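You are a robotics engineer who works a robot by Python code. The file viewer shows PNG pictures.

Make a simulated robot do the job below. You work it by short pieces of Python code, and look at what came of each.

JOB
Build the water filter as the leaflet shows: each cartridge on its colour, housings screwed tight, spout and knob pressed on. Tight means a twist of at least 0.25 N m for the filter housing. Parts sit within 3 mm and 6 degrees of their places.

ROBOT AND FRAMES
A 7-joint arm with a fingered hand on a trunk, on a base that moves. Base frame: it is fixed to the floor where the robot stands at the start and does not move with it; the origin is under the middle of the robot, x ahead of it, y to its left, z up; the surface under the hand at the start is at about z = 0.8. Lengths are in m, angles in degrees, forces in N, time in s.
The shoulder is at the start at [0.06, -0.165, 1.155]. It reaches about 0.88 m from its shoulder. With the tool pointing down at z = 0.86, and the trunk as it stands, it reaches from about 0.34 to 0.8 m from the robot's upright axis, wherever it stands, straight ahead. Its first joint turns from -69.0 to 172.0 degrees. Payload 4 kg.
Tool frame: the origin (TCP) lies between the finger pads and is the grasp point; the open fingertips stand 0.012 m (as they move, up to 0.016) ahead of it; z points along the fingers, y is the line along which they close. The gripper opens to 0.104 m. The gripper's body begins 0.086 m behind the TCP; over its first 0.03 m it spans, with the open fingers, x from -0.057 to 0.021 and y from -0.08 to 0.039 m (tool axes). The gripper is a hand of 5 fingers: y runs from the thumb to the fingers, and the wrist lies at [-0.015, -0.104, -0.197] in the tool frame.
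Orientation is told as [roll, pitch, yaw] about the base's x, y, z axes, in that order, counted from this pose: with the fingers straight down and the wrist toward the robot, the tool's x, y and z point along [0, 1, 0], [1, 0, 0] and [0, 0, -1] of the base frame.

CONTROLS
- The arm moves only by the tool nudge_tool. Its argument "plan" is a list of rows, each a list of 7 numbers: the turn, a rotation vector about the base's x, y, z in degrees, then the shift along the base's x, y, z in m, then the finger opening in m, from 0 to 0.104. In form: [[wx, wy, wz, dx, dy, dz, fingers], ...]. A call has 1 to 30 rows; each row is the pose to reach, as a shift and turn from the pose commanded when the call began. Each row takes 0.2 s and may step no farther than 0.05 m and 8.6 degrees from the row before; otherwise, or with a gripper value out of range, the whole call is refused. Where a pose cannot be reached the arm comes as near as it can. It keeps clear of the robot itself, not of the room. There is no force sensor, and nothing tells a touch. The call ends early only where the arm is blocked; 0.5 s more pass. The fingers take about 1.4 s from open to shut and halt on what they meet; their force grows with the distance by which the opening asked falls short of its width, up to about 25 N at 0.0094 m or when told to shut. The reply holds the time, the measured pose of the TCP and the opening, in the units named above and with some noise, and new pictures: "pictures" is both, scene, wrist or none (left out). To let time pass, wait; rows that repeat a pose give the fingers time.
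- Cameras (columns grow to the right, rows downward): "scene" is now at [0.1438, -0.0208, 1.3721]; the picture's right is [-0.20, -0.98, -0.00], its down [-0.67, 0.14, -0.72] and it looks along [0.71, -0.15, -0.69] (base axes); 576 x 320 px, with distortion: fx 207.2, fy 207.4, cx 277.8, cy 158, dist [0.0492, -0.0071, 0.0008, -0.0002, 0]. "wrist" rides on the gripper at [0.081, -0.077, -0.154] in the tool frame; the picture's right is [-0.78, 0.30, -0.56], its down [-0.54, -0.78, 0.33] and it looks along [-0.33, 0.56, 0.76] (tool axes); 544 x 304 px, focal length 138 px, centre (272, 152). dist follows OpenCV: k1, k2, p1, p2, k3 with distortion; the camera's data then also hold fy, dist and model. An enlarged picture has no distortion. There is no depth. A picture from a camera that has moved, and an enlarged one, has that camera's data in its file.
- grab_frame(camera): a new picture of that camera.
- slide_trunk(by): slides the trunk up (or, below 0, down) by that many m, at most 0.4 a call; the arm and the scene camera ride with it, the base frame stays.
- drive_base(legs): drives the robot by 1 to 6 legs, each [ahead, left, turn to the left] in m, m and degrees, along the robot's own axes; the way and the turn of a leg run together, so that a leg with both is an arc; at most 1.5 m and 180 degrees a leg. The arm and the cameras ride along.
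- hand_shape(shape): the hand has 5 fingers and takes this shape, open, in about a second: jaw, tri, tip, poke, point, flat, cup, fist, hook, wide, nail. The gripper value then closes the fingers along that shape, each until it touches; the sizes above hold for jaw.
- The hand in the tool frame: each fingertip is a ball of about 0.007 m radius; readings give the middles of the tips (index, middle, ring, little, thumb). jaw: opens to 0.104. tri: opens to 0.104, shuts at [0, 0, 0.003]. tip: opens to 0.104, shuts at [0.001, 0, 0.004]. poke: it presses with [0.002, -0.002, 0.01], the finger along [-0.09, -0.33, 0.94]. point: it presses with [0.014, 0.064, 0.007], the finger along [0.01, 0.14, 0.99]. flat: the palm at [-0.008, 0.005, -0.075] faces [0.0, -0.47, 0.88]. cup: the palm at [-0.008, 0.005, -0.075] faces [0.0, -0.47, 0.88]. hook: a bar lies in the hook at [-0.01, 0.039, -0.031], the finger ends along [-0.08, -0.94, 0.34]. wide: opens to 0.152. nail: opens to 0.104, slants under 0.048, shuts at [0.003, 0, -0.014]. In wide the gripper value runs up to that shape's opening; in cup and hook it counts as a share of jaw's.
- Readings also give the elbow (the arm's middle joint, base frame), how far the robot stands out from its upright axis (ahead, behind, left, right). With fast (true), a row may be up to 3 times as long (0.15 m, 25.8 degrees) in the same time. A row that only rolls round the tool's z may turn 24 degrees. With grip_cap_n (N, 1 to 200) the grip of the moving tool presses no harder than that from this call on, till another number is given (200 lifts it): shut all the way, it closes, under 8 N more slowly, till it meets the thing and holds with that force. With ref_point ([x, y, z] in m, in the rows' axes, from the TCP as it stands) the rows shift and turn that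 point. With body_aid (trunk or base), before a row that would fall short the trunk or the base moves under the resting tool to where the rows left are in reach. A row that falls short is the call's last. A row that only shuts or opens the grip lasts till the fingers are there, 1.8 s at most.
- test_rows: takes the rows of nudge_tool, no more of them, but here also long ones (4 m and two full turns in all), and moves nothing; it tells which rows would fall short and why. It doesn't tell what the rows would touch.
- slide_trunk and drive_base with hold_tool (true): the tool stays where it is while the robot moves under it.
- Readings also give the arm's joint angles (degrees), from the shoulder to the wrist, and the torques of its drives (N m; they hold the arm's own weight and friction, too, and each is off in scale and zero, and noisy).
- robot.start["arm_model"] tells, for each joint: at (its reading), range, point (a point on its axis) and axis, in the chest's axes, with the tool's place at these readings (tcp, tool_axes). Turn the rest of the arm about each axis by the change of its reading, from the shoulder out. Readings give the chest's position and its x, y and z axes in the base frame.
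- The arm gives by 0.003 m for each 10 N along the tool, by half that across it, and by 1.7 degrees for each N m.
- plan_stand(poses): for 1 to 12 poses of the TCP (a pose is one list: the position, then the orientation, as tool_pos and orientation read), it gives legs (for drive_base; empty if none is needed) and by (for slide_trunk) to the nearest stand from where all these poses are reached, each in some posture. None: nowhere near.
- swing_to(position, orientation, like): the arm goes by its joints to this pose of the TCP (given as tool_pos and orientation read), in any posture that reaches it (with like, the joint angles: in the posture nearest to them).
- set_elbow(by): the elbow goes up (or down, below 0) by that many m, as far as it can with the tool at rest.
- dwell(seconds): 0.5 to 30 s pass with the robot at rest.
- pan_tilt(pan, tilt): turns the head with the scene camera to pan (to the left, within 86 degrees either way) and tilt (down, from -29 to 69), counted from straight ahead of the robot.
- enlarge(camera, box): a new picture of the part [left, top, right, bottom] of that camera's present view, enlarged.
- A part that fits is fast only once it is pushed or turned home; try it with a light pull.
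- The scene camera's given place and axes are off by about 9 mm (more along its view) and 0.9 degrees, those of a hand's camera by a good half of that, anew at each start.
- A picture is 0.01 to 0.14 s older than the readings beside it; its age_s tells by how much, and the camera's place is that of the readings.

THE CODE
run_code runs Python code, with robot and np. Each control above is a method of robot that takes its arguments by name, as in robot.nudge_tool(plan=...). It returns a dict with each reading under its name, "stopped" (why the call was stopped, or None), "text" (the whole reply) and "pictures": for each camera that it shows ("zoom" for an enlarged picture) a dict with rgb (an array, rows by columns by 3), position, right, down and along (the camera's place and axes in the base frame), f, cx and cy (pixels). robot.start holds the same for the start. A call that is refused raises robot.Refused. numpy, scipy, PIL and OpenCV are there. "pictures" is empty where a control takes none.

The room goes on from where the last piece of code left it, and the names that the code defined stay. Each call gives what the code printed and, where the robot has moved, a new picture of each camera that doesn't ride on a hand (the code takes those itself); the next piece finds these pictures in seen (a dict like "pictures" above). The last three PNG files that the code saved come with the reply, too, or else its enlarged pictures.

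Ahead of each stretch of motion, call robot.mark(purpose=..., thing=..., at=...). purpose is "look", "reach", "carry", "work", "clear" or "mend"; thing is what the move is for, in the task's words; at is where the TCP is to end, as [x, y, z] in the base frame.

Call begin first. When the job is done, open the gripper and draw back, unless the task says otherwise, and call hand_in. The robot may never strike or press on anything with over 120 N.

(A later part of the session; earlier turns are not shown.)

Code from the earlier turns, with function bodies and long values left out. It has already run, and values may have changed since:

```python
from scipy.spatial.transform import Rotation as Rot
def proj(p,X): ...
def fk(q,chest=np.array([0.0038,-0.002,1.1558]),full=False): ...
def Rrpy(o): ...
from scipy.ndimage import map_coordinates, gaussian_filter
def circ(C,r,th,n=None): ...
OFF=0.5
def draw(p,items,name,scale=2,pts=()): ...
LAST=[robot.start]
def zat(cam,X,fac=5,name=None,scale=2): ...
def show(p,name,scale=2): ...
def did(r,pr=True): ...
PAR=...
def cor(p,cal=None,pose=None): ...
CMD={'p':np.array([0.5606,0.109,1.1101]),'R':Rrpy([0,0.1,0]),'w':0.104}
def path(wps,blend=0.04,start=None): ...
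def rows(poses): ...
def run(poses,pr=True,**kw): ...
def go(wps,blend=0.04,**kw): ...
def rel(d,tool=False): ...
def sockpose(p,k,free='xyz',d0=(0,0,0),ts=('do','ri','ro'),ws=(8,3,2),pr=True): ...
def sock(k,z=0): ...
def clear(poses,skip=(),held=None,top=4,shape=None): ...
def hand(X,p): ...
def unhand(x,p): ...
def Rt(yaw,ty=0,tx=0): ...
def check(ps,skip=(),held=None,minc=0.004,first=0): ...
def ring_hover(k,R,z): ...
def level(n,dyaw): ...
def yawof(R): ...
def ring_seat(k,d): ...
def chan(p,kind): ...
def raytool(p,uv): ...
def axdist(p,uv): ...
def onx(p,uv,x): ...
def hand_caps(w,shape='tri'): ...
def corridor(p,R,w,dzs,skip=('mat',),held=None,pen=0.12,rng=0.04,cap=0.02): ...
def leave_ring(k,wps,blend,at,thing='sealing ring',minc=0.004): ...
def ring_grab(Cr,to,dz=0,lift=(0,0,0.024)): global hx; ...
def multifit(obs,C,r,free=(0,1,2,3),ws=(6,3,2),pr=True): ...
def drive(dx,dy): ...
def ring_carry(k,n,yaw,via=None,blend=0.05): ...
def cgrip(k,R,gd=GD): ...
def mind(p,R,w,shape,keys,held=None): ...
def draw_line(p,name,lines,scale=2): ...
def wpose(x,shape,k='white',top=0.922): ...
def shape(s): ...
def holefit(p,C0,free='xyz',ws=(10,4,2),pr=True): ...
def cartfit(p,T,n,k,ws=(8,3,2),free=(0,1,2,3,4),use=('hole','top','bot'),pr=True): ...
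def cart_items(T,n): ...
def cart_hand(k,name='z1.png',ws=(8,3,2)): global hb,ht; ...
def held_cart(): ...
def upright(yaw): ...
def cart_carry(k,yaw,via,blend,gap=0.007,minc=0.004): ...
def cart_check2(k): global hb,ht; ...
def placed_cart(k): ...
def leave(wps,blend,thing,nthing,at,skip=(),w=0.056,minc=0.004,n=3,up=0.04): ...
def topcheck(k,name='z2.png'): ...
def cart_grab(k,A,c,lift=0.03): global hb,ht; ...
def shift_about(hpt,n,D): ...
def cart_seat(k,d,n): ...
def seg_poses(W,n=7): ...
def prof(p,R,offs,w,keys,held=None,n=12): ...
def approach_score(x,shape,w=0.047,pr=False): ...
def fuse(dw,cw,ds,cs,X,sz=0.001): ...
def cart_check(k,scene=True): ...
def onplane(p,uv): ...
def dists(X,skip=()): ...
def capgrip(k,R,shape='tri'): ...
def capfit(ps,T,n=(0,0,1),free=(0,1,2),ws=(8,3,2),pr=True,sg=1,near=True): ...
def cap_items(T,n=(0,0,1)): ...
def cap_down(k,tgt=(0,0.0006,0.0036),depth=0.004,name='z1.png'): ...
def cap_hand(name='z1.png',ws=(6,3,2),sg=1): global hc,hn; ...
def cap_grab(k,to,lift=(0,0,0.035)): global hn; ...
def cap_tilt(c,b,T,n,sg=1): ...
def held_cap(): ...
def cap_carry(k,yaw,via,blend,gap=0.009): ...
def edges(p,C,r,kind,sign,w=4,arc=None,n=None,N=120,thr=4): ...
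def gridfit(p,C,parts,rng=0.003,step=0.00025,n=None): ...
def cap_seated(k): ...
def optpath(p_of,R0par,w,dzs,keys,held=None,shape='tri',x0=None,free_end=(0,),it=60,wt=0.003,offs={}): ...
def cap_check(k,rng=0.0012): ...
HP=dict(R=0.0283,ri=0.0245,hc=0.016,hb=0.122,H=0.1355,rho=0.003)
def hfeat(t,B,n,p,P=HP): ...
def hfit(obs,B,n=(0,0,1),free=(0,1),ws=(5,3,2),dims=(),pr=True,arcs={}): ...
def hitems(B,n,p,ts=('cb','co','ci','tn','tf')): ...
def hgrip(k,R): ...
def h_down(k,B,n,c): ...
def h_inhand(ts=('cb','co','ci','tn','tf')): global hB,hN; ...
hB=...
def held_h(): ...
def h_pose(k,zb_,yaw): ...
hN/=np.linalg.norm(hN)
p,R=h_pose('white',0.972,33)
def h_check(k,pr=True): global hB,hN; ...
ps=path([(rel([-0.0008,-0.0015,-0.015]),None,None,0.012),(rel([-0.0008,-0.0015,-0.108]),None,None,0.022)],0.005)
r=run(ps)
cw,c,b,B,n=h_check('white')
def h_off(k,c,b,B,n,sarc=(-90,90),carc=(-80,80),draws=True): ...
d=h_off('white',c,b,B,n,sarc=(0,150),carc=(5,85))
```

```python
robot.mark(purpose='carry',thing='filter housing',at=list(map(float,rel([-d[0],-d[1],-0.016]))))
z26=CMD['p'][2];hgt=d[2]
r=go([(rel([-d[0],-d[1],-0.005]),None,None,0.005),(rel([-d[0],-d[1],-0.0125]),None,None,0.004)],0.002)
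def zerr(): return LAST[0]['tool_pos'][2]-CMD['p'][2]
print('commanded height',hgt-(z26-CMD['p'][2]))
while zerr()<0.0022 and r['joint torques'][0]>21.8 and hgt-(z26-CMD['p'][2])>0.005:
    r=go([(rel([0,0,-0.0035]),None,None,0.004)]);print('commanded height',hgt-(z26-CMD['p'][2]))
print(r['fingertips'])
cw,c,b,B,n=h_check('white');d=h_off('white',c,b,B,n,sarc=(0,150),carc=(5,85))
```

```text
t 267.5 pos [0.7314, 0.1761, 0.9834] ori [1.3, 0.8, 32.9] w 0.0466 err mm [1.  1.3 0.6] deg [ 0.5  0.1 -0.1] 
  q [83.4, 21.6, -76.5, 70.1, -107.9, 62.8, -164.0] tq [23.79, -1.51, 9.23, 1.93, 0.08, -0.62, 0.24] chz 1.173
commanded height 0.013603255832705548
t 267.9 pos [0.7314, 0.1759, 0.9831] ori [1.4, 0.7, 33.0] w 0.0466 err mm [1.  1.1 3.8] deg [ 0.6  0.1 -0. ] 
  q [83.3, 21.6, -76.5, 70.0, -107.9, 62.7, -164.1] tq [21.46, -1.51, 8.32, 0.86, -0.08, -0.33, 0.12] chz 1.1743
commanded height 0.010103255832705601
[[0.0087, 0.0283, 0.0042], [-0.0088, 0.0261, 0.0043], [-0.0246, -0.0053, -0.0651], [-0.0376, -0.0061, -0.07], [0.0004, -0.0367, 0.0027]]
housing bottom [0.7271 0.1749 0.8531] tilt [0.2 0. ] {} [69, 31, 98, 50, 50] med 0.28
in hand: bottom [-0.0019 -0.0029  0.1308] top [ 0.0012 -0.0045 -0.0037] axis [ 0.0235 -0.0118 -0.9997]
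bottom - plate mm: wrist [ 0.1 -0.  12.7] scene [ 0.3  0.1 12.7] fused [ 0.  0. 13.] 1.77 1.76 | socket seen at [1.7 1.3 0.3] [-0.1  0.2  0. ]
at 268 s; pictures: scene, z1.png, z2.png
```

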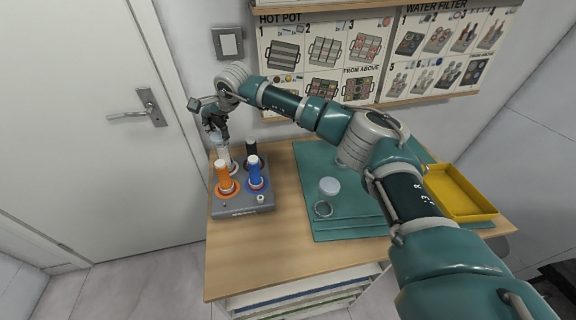

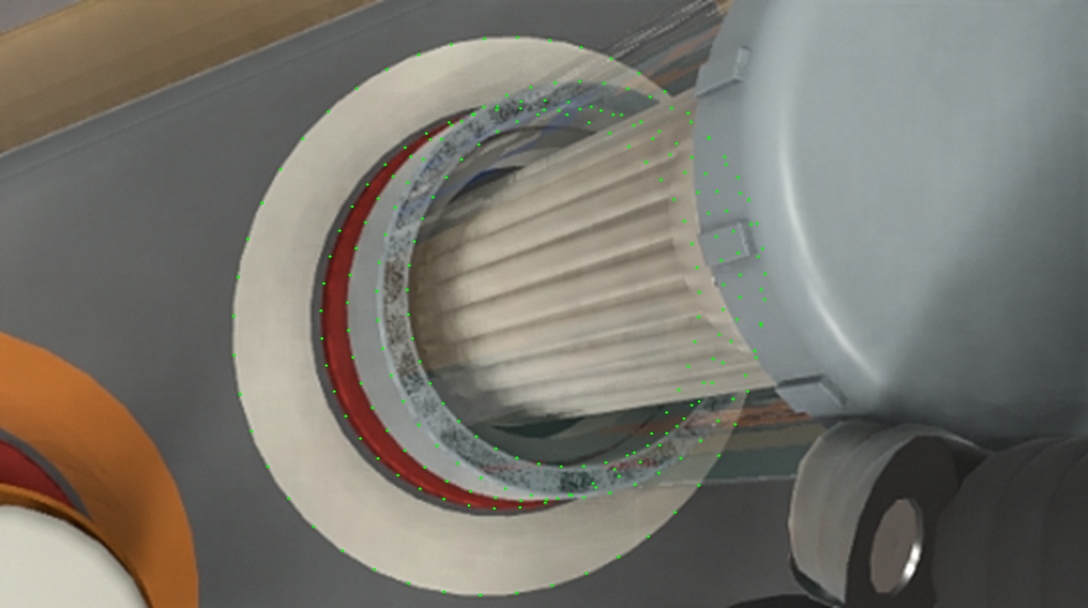

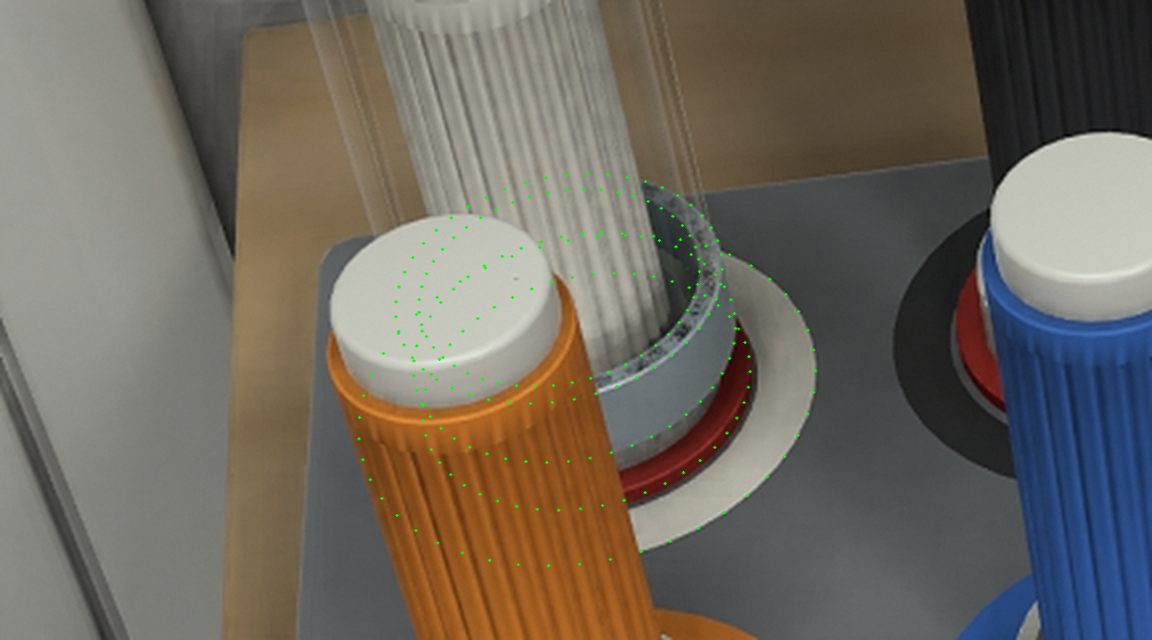

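```python
def tqs(n=8):
    out=[];P=[];O=[]
    for i in range(n):
        r=robot.grab_frame(camera='wrist')
        if 'joint torques' not in r: return None
        out.append(r['joint torques']);P.append(r['tool_pos']);O.append(r['orientation'])
    return np.mean(out,0),np.std(out,0),np.mean(P,0),np.mean(O,0)
def turn(ang,dz,top,axis,w=None,step=8.0,start=None,shift=(0,0,0)):
    """rows that turn by ang about the axis (commanded frame) through the tool point top"""
    st=CMD if start is None else start
    c0=st['p']+st['R']@top;N=int(np.ceil(abs(ang)/step))+1
    wgt=np.ones(N);wgt[0]=wgt[-1]=0.5;u=np.cumsum(wgt)/wgt.sum();out=[]
    for s in u:
        R=Rot.from_rotvec(np.radians(ang*s)*axis).as_matrix()@st['R'];out.append((c0+(axis*dz+np.array(shift))*s-R@top,R,st['w'] if w is None else w))
    return out
def vaxis(c):
    X=np.array(LAST[0]['tool_pos']);v=hand(X+[0,0,1],c)-hand(X,c);return CMD['R']@(v/np.linalg.norm(v))
t0=tqs();print(t0)
top=hB+hN*HP['H'];ax=vaxis(cw);print(top,ax)
ps=turn(-112,-0.001,top,ax);check(ps,skip=('c_white',))
robot.mark(purpose='work',thing='filter housing',at=list(map(float,ps[-1][0])))
_=zat('scene',sock('white',0.975),12,'z3.png')
r=run(ps);print(r['fingertips']);t1=tqs();print(t1)
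cw,c,b,B,n=h_check('white');d=h_off('white',c,b,B,n,sarc=(0,150),carc=(5,85))
```

```text
None
[ 0.0012 -0.0045 -0.0037] [-0.0036  0.0107  0.9999]
15 rows: every row is in reach | [('c_black', (0.0366, 14)), ('c_orange', (0.0453, 5)), ('wall', (0.0754, 14)), ('c_blue', (0.076, 14))]
t 271.4 pos [0.7281, 0.1705, 0.9811] ori [1.9, 0.5, -79.1] w 0.0475 err mm [2.3 1.8 2.8] deg [ 0.4 -0.3 -0.1] 
  q [90.2, -9.1, -87.9, 33.1, -124.9, 107.6, -63.7] tq [21.1, -2.12, 4.18, 0.8, -0.12, 0.1, 0.22] chz 1.1733
[[0.0078, 0.0267, 0.0041], [-0.0085, 0.027, 0.0042], [-0.0246, -0.0053, -0.0651], [-0.0376, -0.0061, -0.07], [-0.0007, -0.0379, 0.0029]]
None
housing bottom [0.7271 0.174  0.8523] tilt [-0.   -0.19] {} [71, 30, 70, 53, 52] med 0.2
in hand: bottom [-0.0036 -0.0041  0.1296] top [ 0.0007 -0.0052 -0.0048] axis [ 0.0315 -0.0081 -0.9995]
bottom - plate mm: wrist [ 0.1  0.  12.4] scene [-0.1  0.1 12.4] fused [ 0.1  0.  12.3] 1.78 1.78 | socket seen at [ 1.5  0.4 -0.2] [-0.   0.2  0. ]
at 271 s; pictures: scene, z3.png, z1.png, z2.png
```

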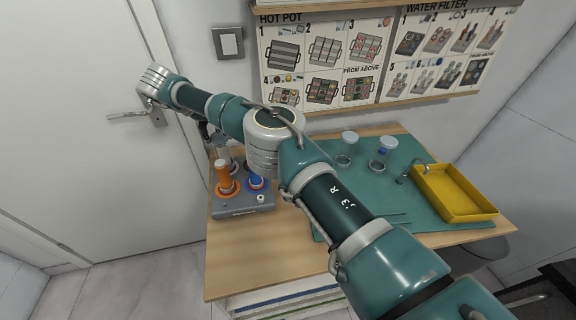

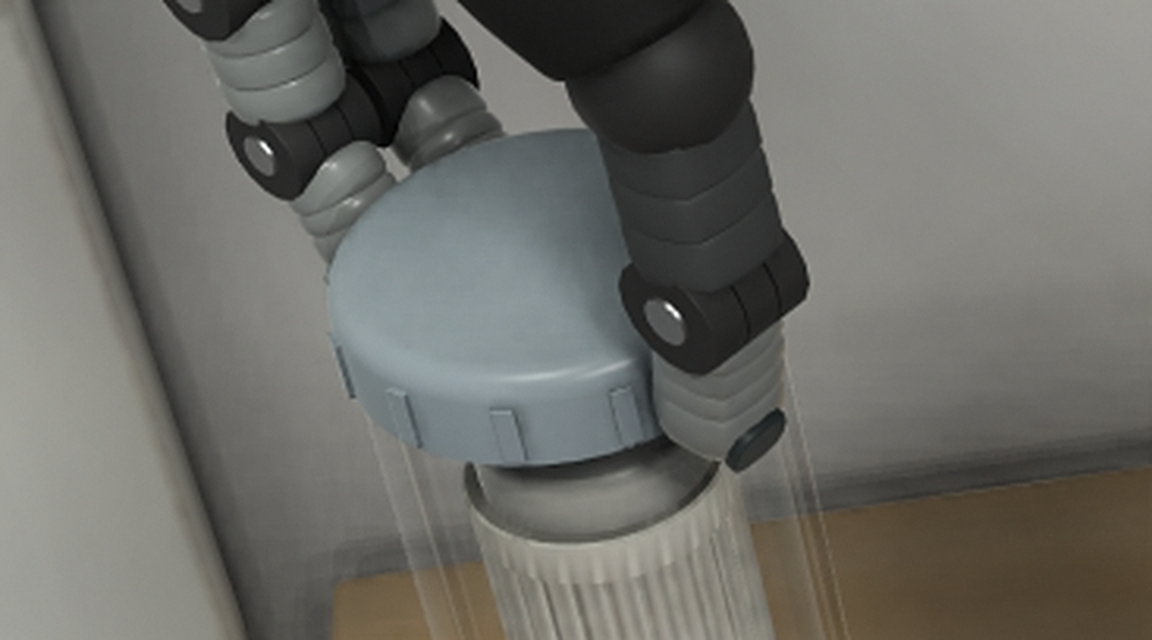

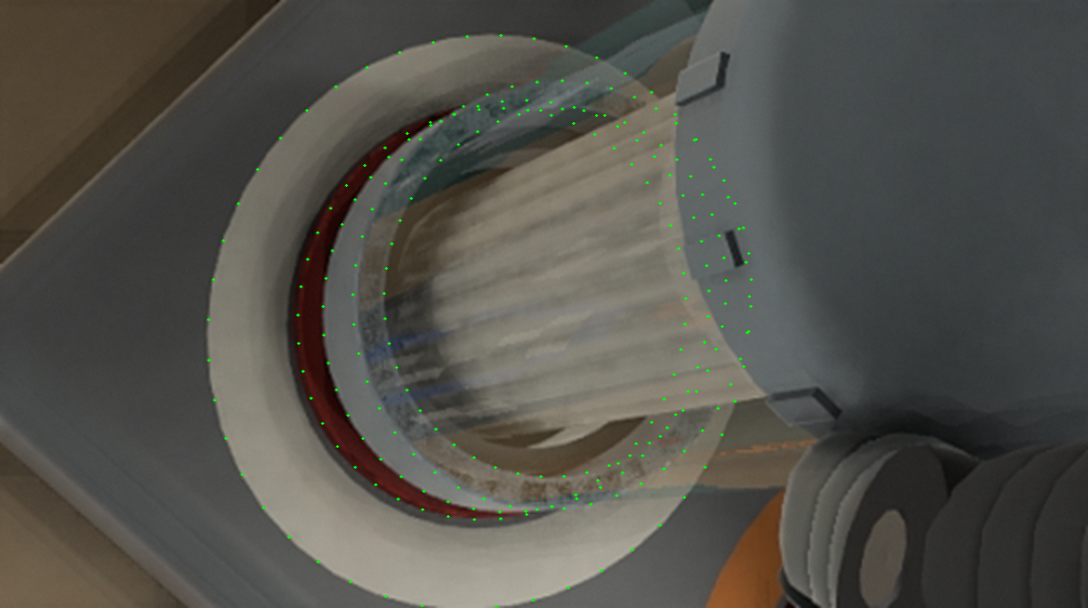

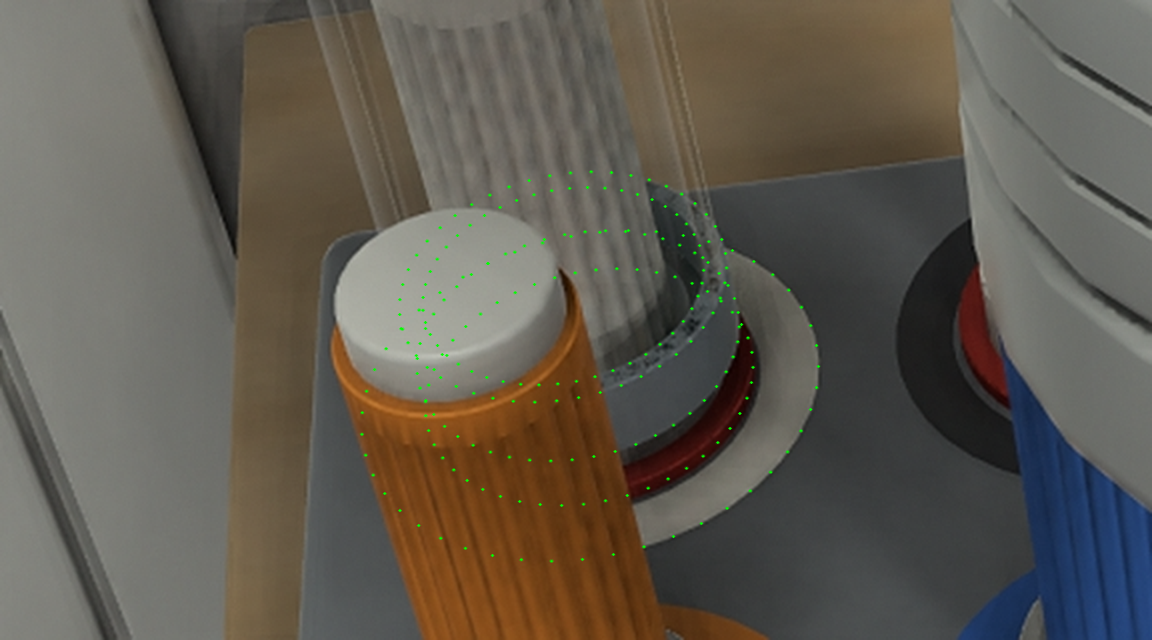

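```python
def h_height(k,sarc=(0,150),carc=(5,85),name=None,wrist=True):
    out=[]
    for cam,fac,ca,sa in (('scene',10,carc,sarc),('wrist',7,(-80,80),(-100,100)))[:1+wrist]:
        p=zat(cam,sock(k,0.855),fac);S=sockpose(p,k,free='xy' if cam=='scene' else 'xyz',ts=('do',),pr=False);S0=np.r_[S[:2],S[2]-PAR['hr']];q=cor(p)
        I=np.stack([gaussian_filter(p['rgb'][...,i].astype(float),0.9) for i in range(3)],-1);gy,gx=np.gradient(I,axis=(0,1))
        a0=np.arctan2(q['position'][1]-S0[1],q['position'][0]-S0[0]);zs=np.arange(0,0.016,0.0001);sc=np.zeros(len(zs));up=np.array([0,0,1.])
        for dz,r,arc,wt in ((0,HP['R'],ca,1),(HP['hc'],HP['R'],sa,0.7),(HP['hc'],HP['ri'],sa,0.7)):
            th=a0+np.radians(np.arange(arc[0],arc[1],2.))
            for i,z in enumerate(zs):
                x=circ(S0+up*(dz+z),r,th,up);uv=proj(q,x);t=proj(q,circ(S0+up*(dz+z),r,th+0.01,up))-uv;t/=np.linalg.norm(t,axis=1)[:,None];uv=uv-OFF
                g=np.stack([map_coordinates(gx[...,j],[uv[:,1],uv[:,0]],order=1)*t[:,1]-map_coordinates(gy[...,j],[uv[:,1],uv[:,0]],order=1)*t[:,0] for j in range(3)],-1)
                sc[i]+=wt*np.sqrt(np.linalg.norm(g,axis=1)).sum()
        z=zs[sc.argmax()];out.append(round(z*1e3,1))
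        if cam=='scene':
            out.append(((S0-sock(k,PAR['zb']))[:2]*1e3).round(1))
            if name: draw(p,hitems(S0+up*z,up,p,('cb','co','ci')),name)
    return out
def ribs(c,T,n):
    """angle of the ribs in the tool frame, modulo 30 degrees"""
    q=cor(c);ex=unhand(np.array([1,0,0.]),c)-unhand(np.zeros(3),c);ex-=n*(ex@n);ex/=np.linalg.norm(ex);ey=np.cross(n,ex)
    v=q['position']-T;a0=np.arctan2(v@ey,v@ex);th=a0+np.radians(np.arange(-45,45,0.25));I=c['rgb'].astype(float).mean(2);prof_=0
    for dz in np.arange(-0.0115,-0.005,0.001):
        uv=proj(q,T+n*dz+0.029*(np.cos(th)[:,None]*ex+np.sin(th)[:,None]*ey))-OFF;prof_=prof_+map_coordinates(I,[uv[:,1],uv[:,0]],order=1)
    g=np.abs(prof_-gaussian_filter(prof_,14));z=(g*np.exp(1j*12*th)).sum();return round(np.degrees(np.angle(z))/12%30,1),round(abs(z)/g.sum(),2)
def h_top(name=None):
    global hB,hN
    p=np.array(LAST[0]['tool_pos']);c=zat('wrist',p-[0,0,0.03],3.6);B=unhand(hB,c);n=np.array([0,0,1.])
    B,n=hfit([(c,('tn','tf'))],unhand(hB+hN*HP['H'],c)-n*HP['H'],n,free=(0,1,2),ws=(8,3,2),pr=False);hB=hand(B,c);hN=hand(B+n,c)-hB
    if name: draw(c,hitems(B,n,c,('tn','tf')),name)
    return (hB+hN*HP['H']).round(4),ribs(c,B+n*HP['H'],n)
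print(h_height('white'),h_top())
TOP=np.array([0.0005,-0.0045,-0.004])
st0=dict(p=None)
c0=CMD['p']+CMD['R']@top;print('axis point commanded',c0)
def regrip(c0,ztop,R,w=0.076,step=16):
    """open, swing back to R with the housing's top (c0, ztop) at TOP in the hand"""
    p1=np.r_[c0[:2],ztop]-R@TOP;rv=Rot.from_matrix(R@CMD['R'].T).as_rotvec();ang=np.degrees(np.linalg.norm(rv));ax=rv/np.linalg.norm(rv)
    sh=(p1+R@TOP)-(CMD['p']+CMD['R']@TOP)
    for stp,kw in ((step,{}),(8,{})):
        ps=[(CMD['p'].copy(),CMD['R'],w)]+turn(ang,0,TOP,ax,w=w,step=stp,shift=sh)
        try: return run(ps,pr=False,**kw)
        except robot.Refused as e: print('refused',str(e)[:200])
R33=Rot.from_rotvec(np.radians(112)*ax).as_matrix()@CMD['R'];R33=level(R33@hN*0+np.array([0,0,1.]),0)@CMD['R'].T@R33
Rs=Rot.from_euler('x',-0.4,degrees=True).as_matrix()@Rt(33)
robot.mark(purpose='work',thing='filter housing',at=list(map(float,np.r_[c0[:2],0.982])))
r=regrip(c0,PAR['zb']+0.0123+HP['H']-0.0007,Rs);print(r['time_s'],r['tool_pos'],r['orientation'],r['joint torques'],(np.array(r['tool_pos'])-CMD['p'])*1e3)
print(h_top('z1.png'),h_height('white',name='z2.png'))
```

```text
[np.float64(12.3), array([0. , 0.2]), np.float64(12.4)] (array([ 0.0005, -0.005 , -0.0043]), (np.float64(14.2), np.float64(0.42)))
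axis point commanded [0.7261 0.1733 0.982 ]
275.1 [0.7309, 0.1763, 0.9813] [0.0, 0.1, 32.7] [22.97, -1.64, 9.19, 0.47, -0.12, -0.7, 0.24] [ 0.7889  0.9821 -0.9028]
(array([ 0.0011, -0.0041, -0.0035]), (np.float64(19.8), np.float64(0.46))) [np.float64(12.3), array([-0.2,  0.2]), np.float64(12.3)]
at 275 s; pictures: scene, z1.png, z2.png
```

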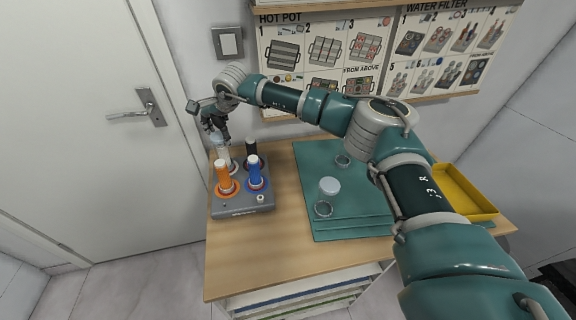

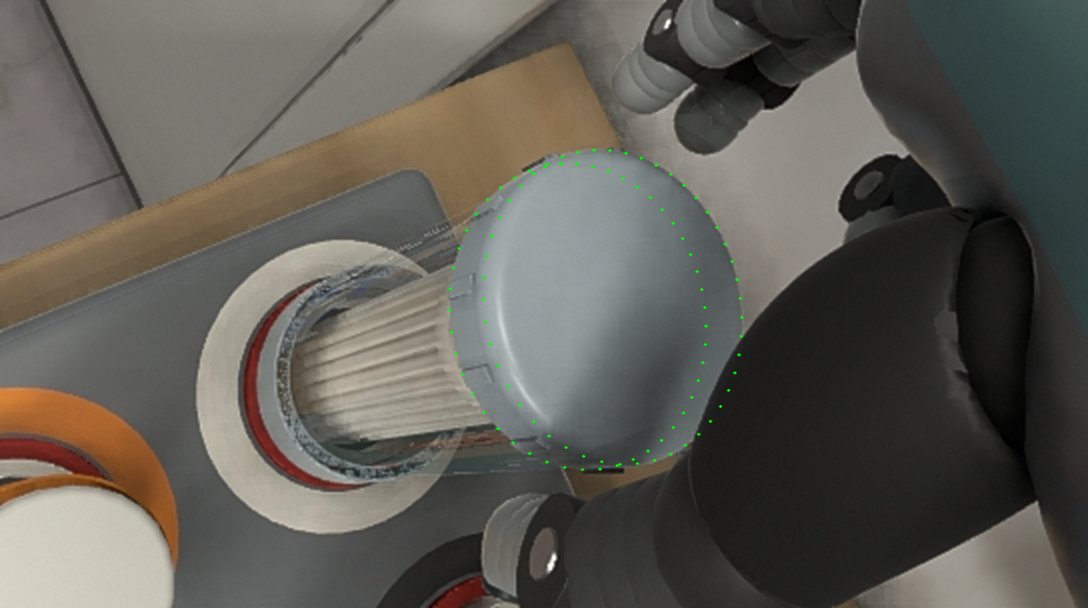

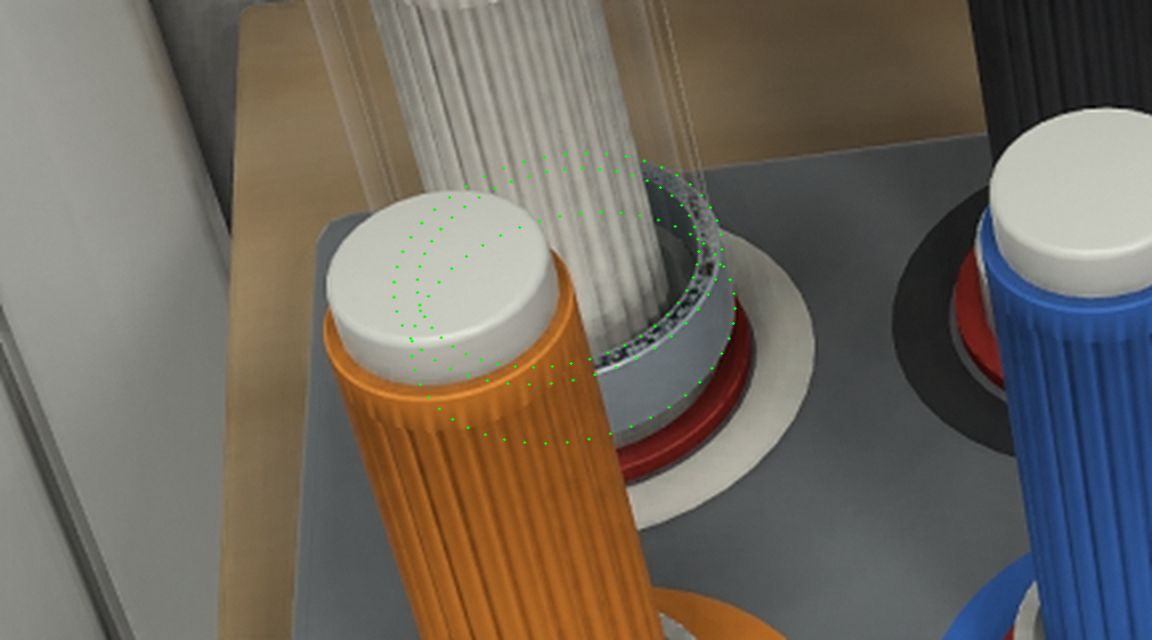

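```python
def stroke(k,ang,dz,cap=8,step=12,**kw):
    t,rb=h_top();ax=CMD['R']@hN
    ps=[(CMD['p'].copy(),CMD['R'],0.0)]+turn(ang,dz,t,ax,w=0.0,step=step)
    robot.mark(purpose='work',thing='filter housing',at=list(map(float,ps[-1][0])))
    r=run(ps,grip_cap_n=cap);t2,rb2=h_top('z1.png');print(r['fingertips'][:2],r['fingertips'][4]);print('top in hand',t,'->',t2,'ribs',rb,'->',rb2,'height',h_height(k,name='z2.png',**kw));return r
r=stroke('white',-112,-0.0015)
```

```text
t 279.2 pos [0.7284, 0.1705, 0.9798] ori [0.5, 0.3, -79.4] w 0.0482 err mm [ 2.5  0.8 -0.9] deg [ 0.1 -0.4 -0.4] 
  q [90.8, -11.1, -90.9, 29.1, -122.0, 106.8, -65.4] tq [23.42, -2.15, 3.93, 0.45, -0.42, -0.19, 0.26] chz 1.1742
[[0.0089, 0.0286, 0.0046], [-0.0092, 0.0272, 0.0037]] [-0.0012, -0.0378, 0.0025]
top in hand [ 0.001  -0.0041 -0.0035] -> [ 0.0008 -0.0053 -0.0053] ribs (np.float64(19.7), np.float64(0.46)) -> (np.float64(25.7), np.float64(0.46)) height [np.float64(11.3), array([0.1, 0.3]), np.float64(11.7)]
at 279 s; pictures: scene, z1.png, z2.png
```

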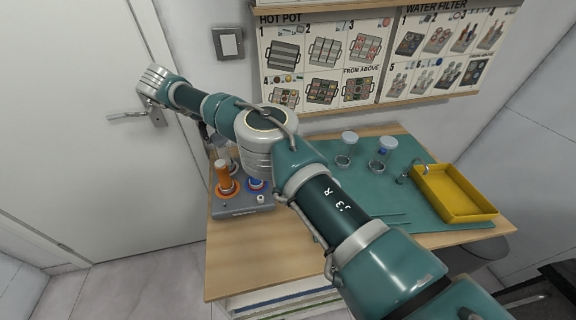

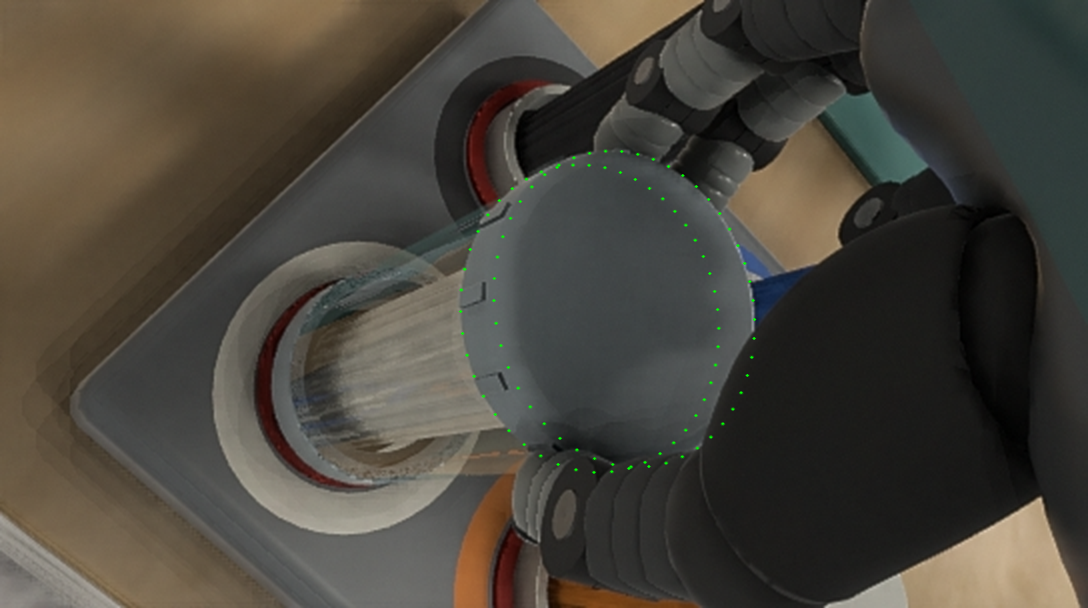

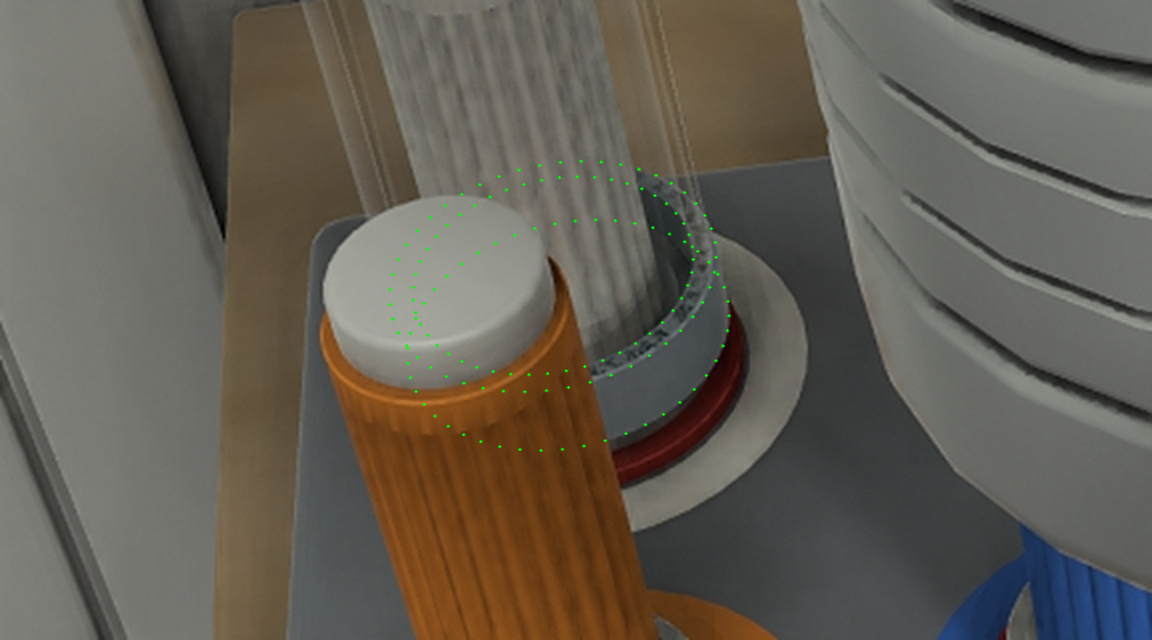

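```python
LOG=[]
def cycle(k,c0,y0,ang,hgt,cap=8,w=0.076,dz=None,step=12,back=20,pr=True,**kw):
    """open, swing back to yaw y0, close, turn by -ang; hgt: present height of the collar over the plate"""
    R=Rot.from_euler('x',-0.3,degrees=True).as_matrix()@Rt(y0);ztop=PAR['zb']+hgt+HP['H']
    p1=np.r_[c0[:2],ztop]-R@TOP;a=(y0-yawof(CMD['R']))%360
    dR=Rot.from_matrix(R@(Rot.from_euler('z',a,degrees=True).as_matrix()@CMD['R']).T).as_rotvec();sh=(p1+R@TOP)-(CMD['p']+CMD['R']@TOP)
    ps=turn(a,0,TOP,np.array([0,0,1.]),w=w,step=back,shift=sh);n=len(ps);cs=[p+R_@TOP for p,R_,_ in ps]
    Rs_=[Rot.from_rotvec(dR*(i+1)/n).as_matrix()@ps[i][1] for i in range(n)];ps=[(cs[i]-Rs_[i]@TOP,Rs_[i],w) for i in range(n)]
    ps=[(CMD['p'].copy(),CMD['R'],w)]+ps+[(ps[-1][0],ps[-1][1],0.0)]
    st=dict(p=ps[-1][0],R=ps[-1][1],w=0.0);ps2=turn(-ang,-0.003*ang/360 if dz is None else dz,TOP,-R[:,2],w=0.0,step=step,start=st)
    al=ps+ps2;t=robot.test_rows(plan=rows(al[::-1][::int(np.ceil(len(al)/30))][::-1]))['text'].split('\nfingertips')[0]
    if 'short' in t: print(t);raise RuntimeError('not run')
    robot.mark(purpose='work',thing='filter housing',at=list(map(float,al[-1][0])))
    if len(al)<=30: r=run(al,pr=False,grip_cap_n=cap)
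    else: run(ps[:-1],pr=False,grip_cap_n=cap);r=run(ps[-1:]+ps2,pr=False)
    err=(np.array(r['tool_pos'])-CMD['p'])*1e3;ea=np.degrees(Rot.from_matrix(Rrpy(r['orientation'])@CMD['R'].T).as_rotvec())
    t2,rb=h_top('z1.png');H=h_height(k,name='z2.png',**kw);LOG.append((k,r['joint angles'],r['joint torques'],H,rb))
    print('t',r['time_s'],'err',err.round(1),ea.round(1),'q',r['joint angles'],'tq',r['joint torques'],'\n   tips',r['fingertips'][:2],r['fingertips'][4],'top',t2,'ribs',float(rb[0]),float(rb[1]),'height',[x.tolist() for x in H])
    return H[0]/1e3,rb[0],r
hg=0.0113;c0=np.array([0.7258,0.1733,0])
for i in range(3):
    h2,rb,r=cycle('white',c0,35,120,hg)
    done=hg-h2<0.0005 or abs(r['joint torques'][6]-0.24)>0.2;hg=h2
    if done or r['stopped']: break
```

```text
t 286.0 err [ 1.1  2.1 -0.3] [ 0.3 -0.  -0.2] q [91.0, -20.1, -95.0, 10.1, -118.8, 104.8, -69.2] tq [22.75, -2.13, 2.31, -0.85, -0.6, -0.19, 0.31] 
   tips [[0.0089, 0.0286, 0.0046], [-0.0085, 0.0284, 0.004]] [-0.0012, -0.0378, 0.0025] top [ 0.0008 -0.0046 -0.004 ] ribs 1.1 0.46 height [2.2, [0.3, 1.9], 10.7]
Traceback (most recent call last):
  File "code151", line 22, in <module>
    h2,rb,r=cycle('white',c0,35,120,hg)
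            ~~~~~^^^^^^^^^^^^^^^^^^^^^^
  File "code151", line 14, in cycle
    if len(al)<=30: r=run(al,pr=False,grip_cap_n=cap)
                      ~~~^^^^^^^^^^^^^^^^^^^^^^^^^^^^
  File "code16", line 34, in run
    r=did(robot.nudge_tool(plan=rows(part),**kw),False)
          ~~~~~~~~~~~~~~~~^^^^^^^^^^^^^^^^^^^^^^
Refused: row 3 steps farther than a row can; nothing moved
at 286 s; pictures: scene, z1.png, z2.png
```

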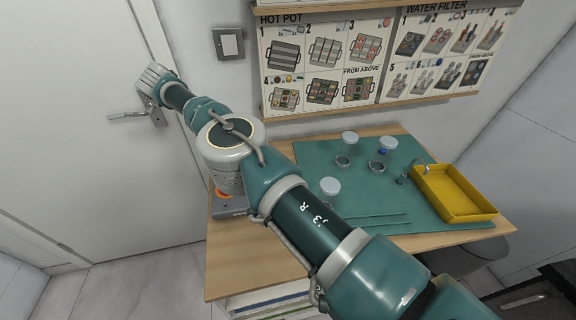

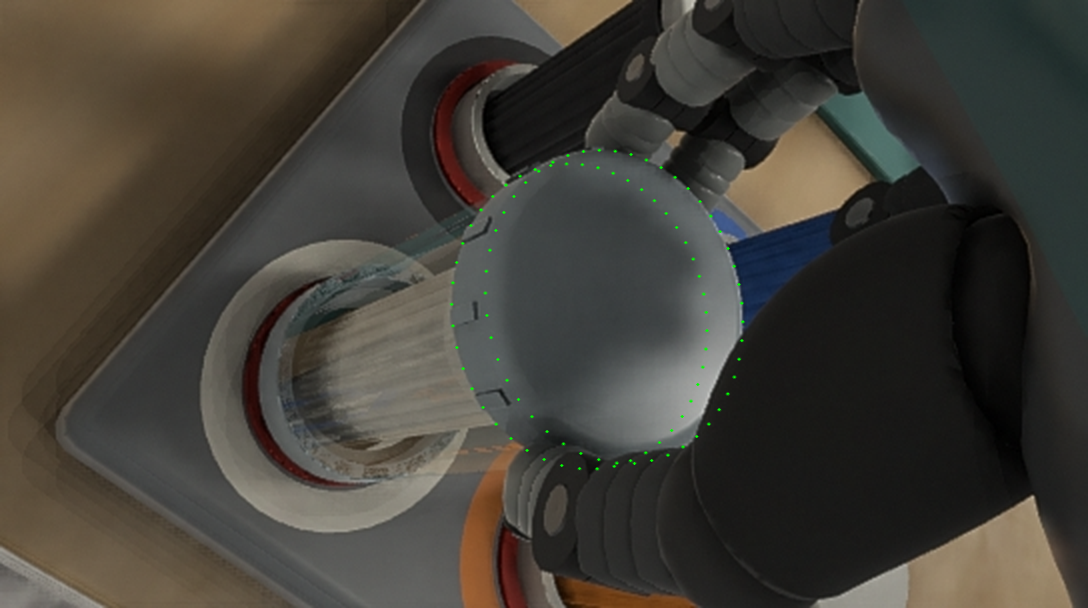

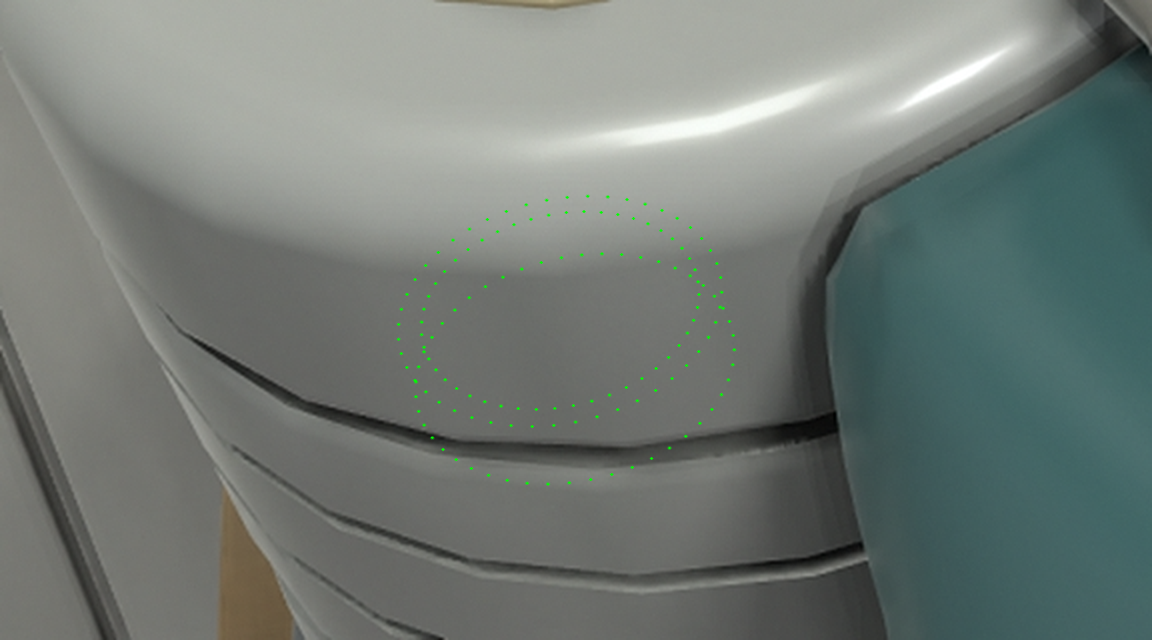

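```python
def cycles(k,c0,y0,ang,hg,n,tq0=0.26,**kw):
    rb0=LOG[-1][4][0] if LOG and LOG[-1][0]==k else None
    for i in range(n):
        yb=yawof(CMD['R']);_,rb,r=cycle(k,c0,y0,ang,hg,**kw);H=LOG[-1][3];ex=hg-0.003*ang/360
        ok=[x/1e3 for x in (H[0],H[2]) if ex-0.0008<x/1e3<hg+0.0008];h2=np.mean(ok+[ex]) if ok else ex
        slip=None if rb0 is None else (rb-rb0+((y0-yb)%360)+15)%30-15;rb0=rb
        print('   height now',round(h2*1e3,1),'slip',None if slip is None else round(slip,1));hg=h2
        if r['stopped'] or not ok or abs(r['joint torques'][6]-tq0)>0.17 or (slip is not None and abs(slip)>6): break
    return hg
hg=cycles('white',c0,35,114,0.0105,3)
```

```text
t 292.7 err [1.3 2.  0.3] [ 0.1 -0.5 -0.4] q [91.7, -12.0, -95.9, 27.8, -117.5, 105.6, -65.2] tq [24.86, -1.17, 3.82, -1.55, -1.24, -0.55, 0.5] 
   tips [[0.0076, 0.028, 0.0043], [-0.0085, 0.0284, 0.004]] [-0.0025, -0.0378, 0.0036] top [ 0.0012 -0.0049 -0.0041] ribs 9.2 0.44 height [9.3, [0.0, 0.2], 9.6]
   height now 9.5 slip 8.1
at 293 s; pictures: scene, z1.png, z2.png
```

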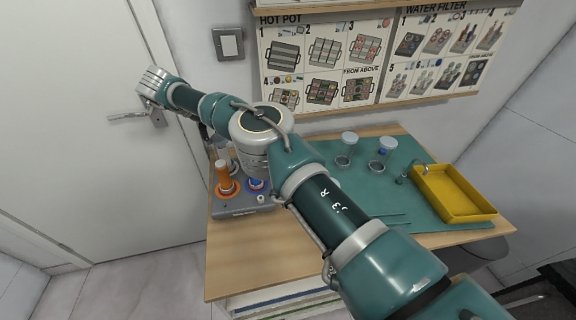

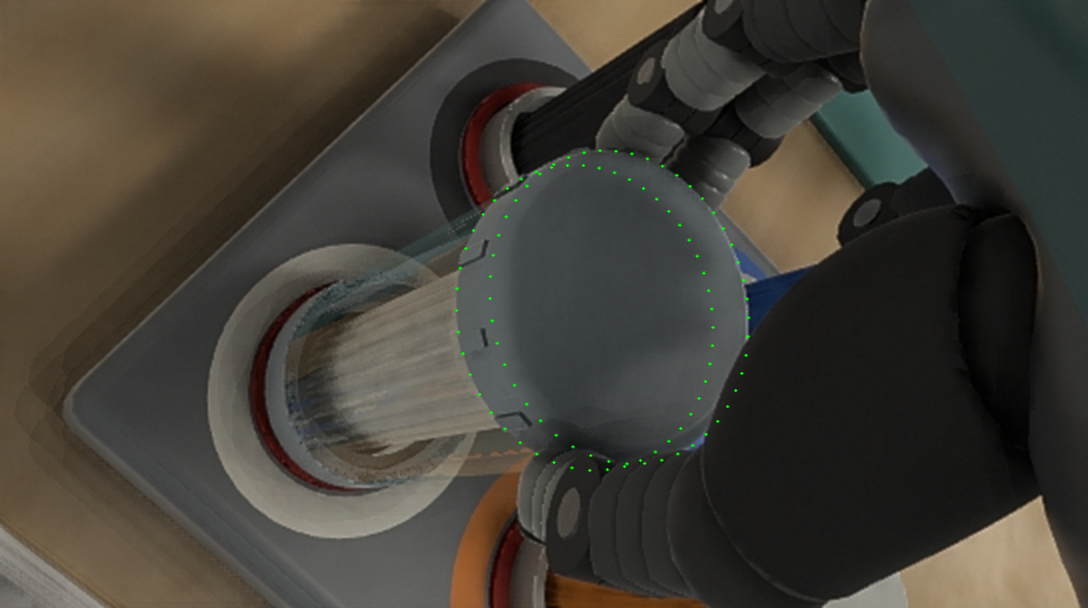

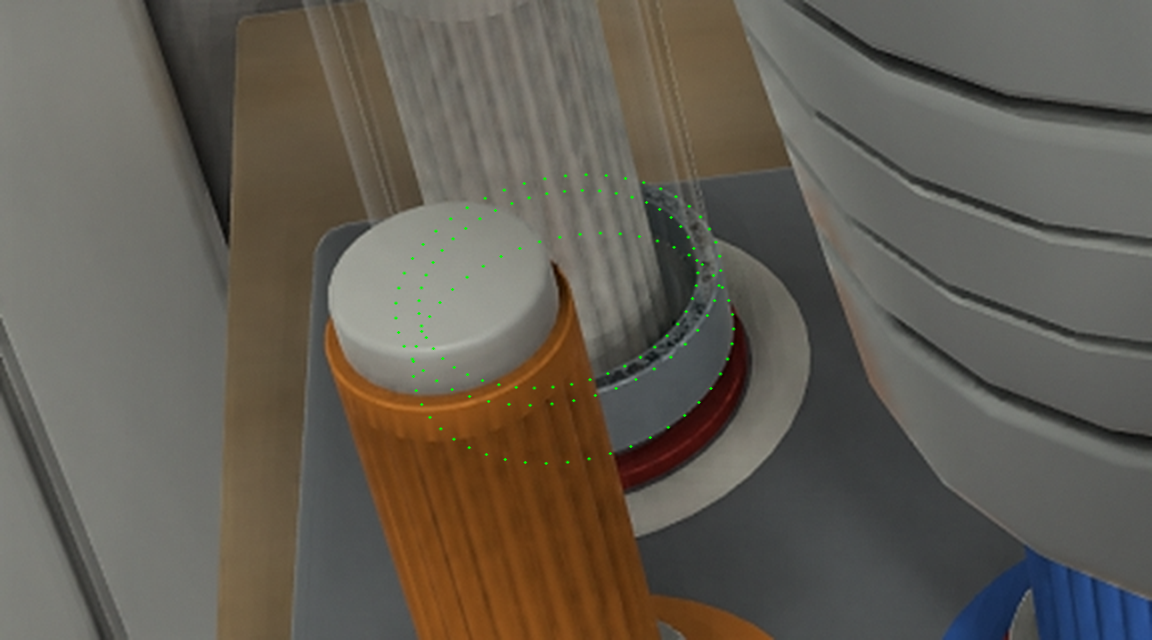

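```python
def Jt(q,X):
    ch=np.array(LAST[0]['chest position']);pp,RR,P,A=fk(np.array(q),ch,True)
    return np.hstack([np.cross(A,X-P),A])
r=LAST[0];X=np.array(r['tool_pos'])+Rrpy(r['orientation'])@TOP;J=Jt(r['joint angles'],X);print(J.round(3))
dt=np.array(r['joint torques'])-[23.42,-2.15,3.93,0.45,-0.42,-0.19,0.26];print(dt)
SG=np.array([0.7,0.7,0.45,0.5,0.13,0.12,0.06])
def wrench(J,dt,pri=(10,10,10,0.15,0.15,1.0)):
    A=J/SG[:,None];H=A.T@A+np.diag(1/np.array(pri)**2);Cv=np.linalg.inv(H);w=Cv@A.T@(dt/SG);return w,np.sqrt(np.diag(Cv))
print(wrench(J,dt))
print([k for k in robot.grab_frame(camera='wrist')])
T=[did(robot.dwell(seconds=0.5),False)['joint torques'] for i in range(3)];print(np.array(T));print(wrench(J,np.mean(T,0)-[23.42,-2.15,3.93,0.45,-0.42,-0.19,0.26]))
```

```text
[[ 0.192  0.001  0.626  0.    -1.     0.001]
 [ 0.179 -0.62   0.007  0.032 -0.002 -0.999]
 [-0.046  0.207  0.045  0.978  0.208  0.031]
 [-0.109  0.285 -0.035 -0.054  0.102  0.993]
 [-0.127  0.149 -0.102  0.77   0.638 -0.024]
 [-0.179 -0.127  0.029 -0.539  0.63  -0.559]
 [ 0.038 -0.007  0.011  0.121 -0.598 -0.792]]
[ 1.44  0.98 -0.11 -2.   -0.82 -0.36  0.24]
(array([ 3.7475, -1.4533,  1.4776,  0.0146,  0.0322, -0.1264]), array([0.8874, 0.7721, 1.0299, 0.1322, 0.1437, 0.1096]))
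['stopped', 'text', 'taken', 'pictures']
[[24.73 -1.82  4.21 -1.76 -1.28 -0.62  0.47]
 [24.98 -1.33  3.43 -1.09 -1.26 -0.72  0.54]
 [25.35 -1.33  3.92 -1.17 -1.26 -0.79  0.5 ]]
(array([ 4.2316, -0.9119,  1.6254, -0.0022,  0.021 , -0.1025]), array([0.8874, 0.7721, 1.0299, 0.1322, 0.1437, 0.1096]))
at 294 s; pictures: scene
```

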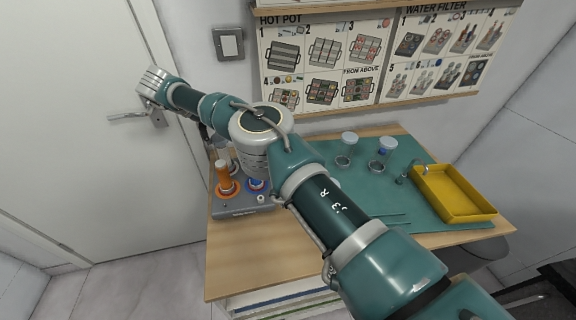

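```python
def back(k,c0,y0,hgt,w=0.076,step=20):
    R=Rot.from_euler('x',-0.3,degrees=True).as_matrix()@Rt(y0);ztop=PAR['zb']+hgt+HP['H']
    p1=np.r_[c0[:2],ztop]-R@TOP;a=(y0-yawof(CMD['R']))%360
    dR=Rot.from_matrix(R@(Rot.from_euler('z',a,degrees=True).as_matrix()@CMD['R']).T).as_rotvec();sh=(p1+R@TOP)-(CMD['p']+CMD['R']@TOP)
    ps=turn(a,0,TOP,np.array([0,0,1.]),w=w,step=step,shift=sh);n=len(ps);cs=[p+R_@TOP for p,R_,_ in ps]
    Rs_=[Rot.from_rotvec(dR*(i+1)/n).as_matrix()@ps[i][1] for i in range(n)]
    return [(CMD['p'].copy(),CMD['R'],w)]+[(cs[i]-Rs_[i]@TOP,Rs_[i],w) for i in range(n)]
robot.mark(purpose='work',thing='filter housing',at=list(map(float,CMD['p'])))
r=run(back('white',c0,35,hg));print(h_top(),h_height('white'))
r=run([(CMD['p'],CMD['R'],0.0)]+turn(-54,-0.0004,TOP,-CMD['R'][:,2],w=0.0,step=12),grip_cap_n=8)
print(r['fingertips']);print(h_top('z1.png'),h_height('white',name='z2.png'))
```

```text
t 297.1 pos [0.7298, 0.1767, 0.9804] ori [-0.2, 0.0, 35.0] w 0.0754 err mm [0.  1.2 0.3] deg [ 0.1 -0.1  0. ] 
  q [86.4, 22.7, -86.7, 71.0, -103.7, 54.8, -163.8] tq [23.35, -1.51, 9.0, 0.88, -0.08, -0.8, 0.25] chz 1.1962
(array([ 0.0004, -0.0041, -0.0031]), (np.float64(14.2), np.float64(0.43))) [np.float64(9.4), array([-0.1,  0.2]), np.float64(9.6)]
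t 300.2 pos [0.7308, 0.1727, 0.9788] ori [0.2, 0.1, -19.2] w 0.0478 err mm [ 0.9  1.4 -0.9] deg [ 0.5  0.  -0.2] 
  q [89.9, 13.7, -93.0, 71.4, -125.7, 79.6, -98.7] tq [23.49, -0.72, 8.7, -0.69, -0.98, -0.06, 0.25] chz 1.1956
[[0.0087, 0.0275, 0.0035], [-0.0089, 0.027, 0.0034], [-0.0253, -0.0052, -0.0652], [-0.0358, -0.0067, -0.0697], [0.0001, -0.0383, 0.0027]]
(array([ 0.0012, -0.0047, -0.003 ]), (np.float64(15.9), np.float64(0.41))) [np.float64(9.0), array([-0.3,  0.1]), np.float64(9.2)]
at 300 s; pictures: scene, z1.png, z2.png
```

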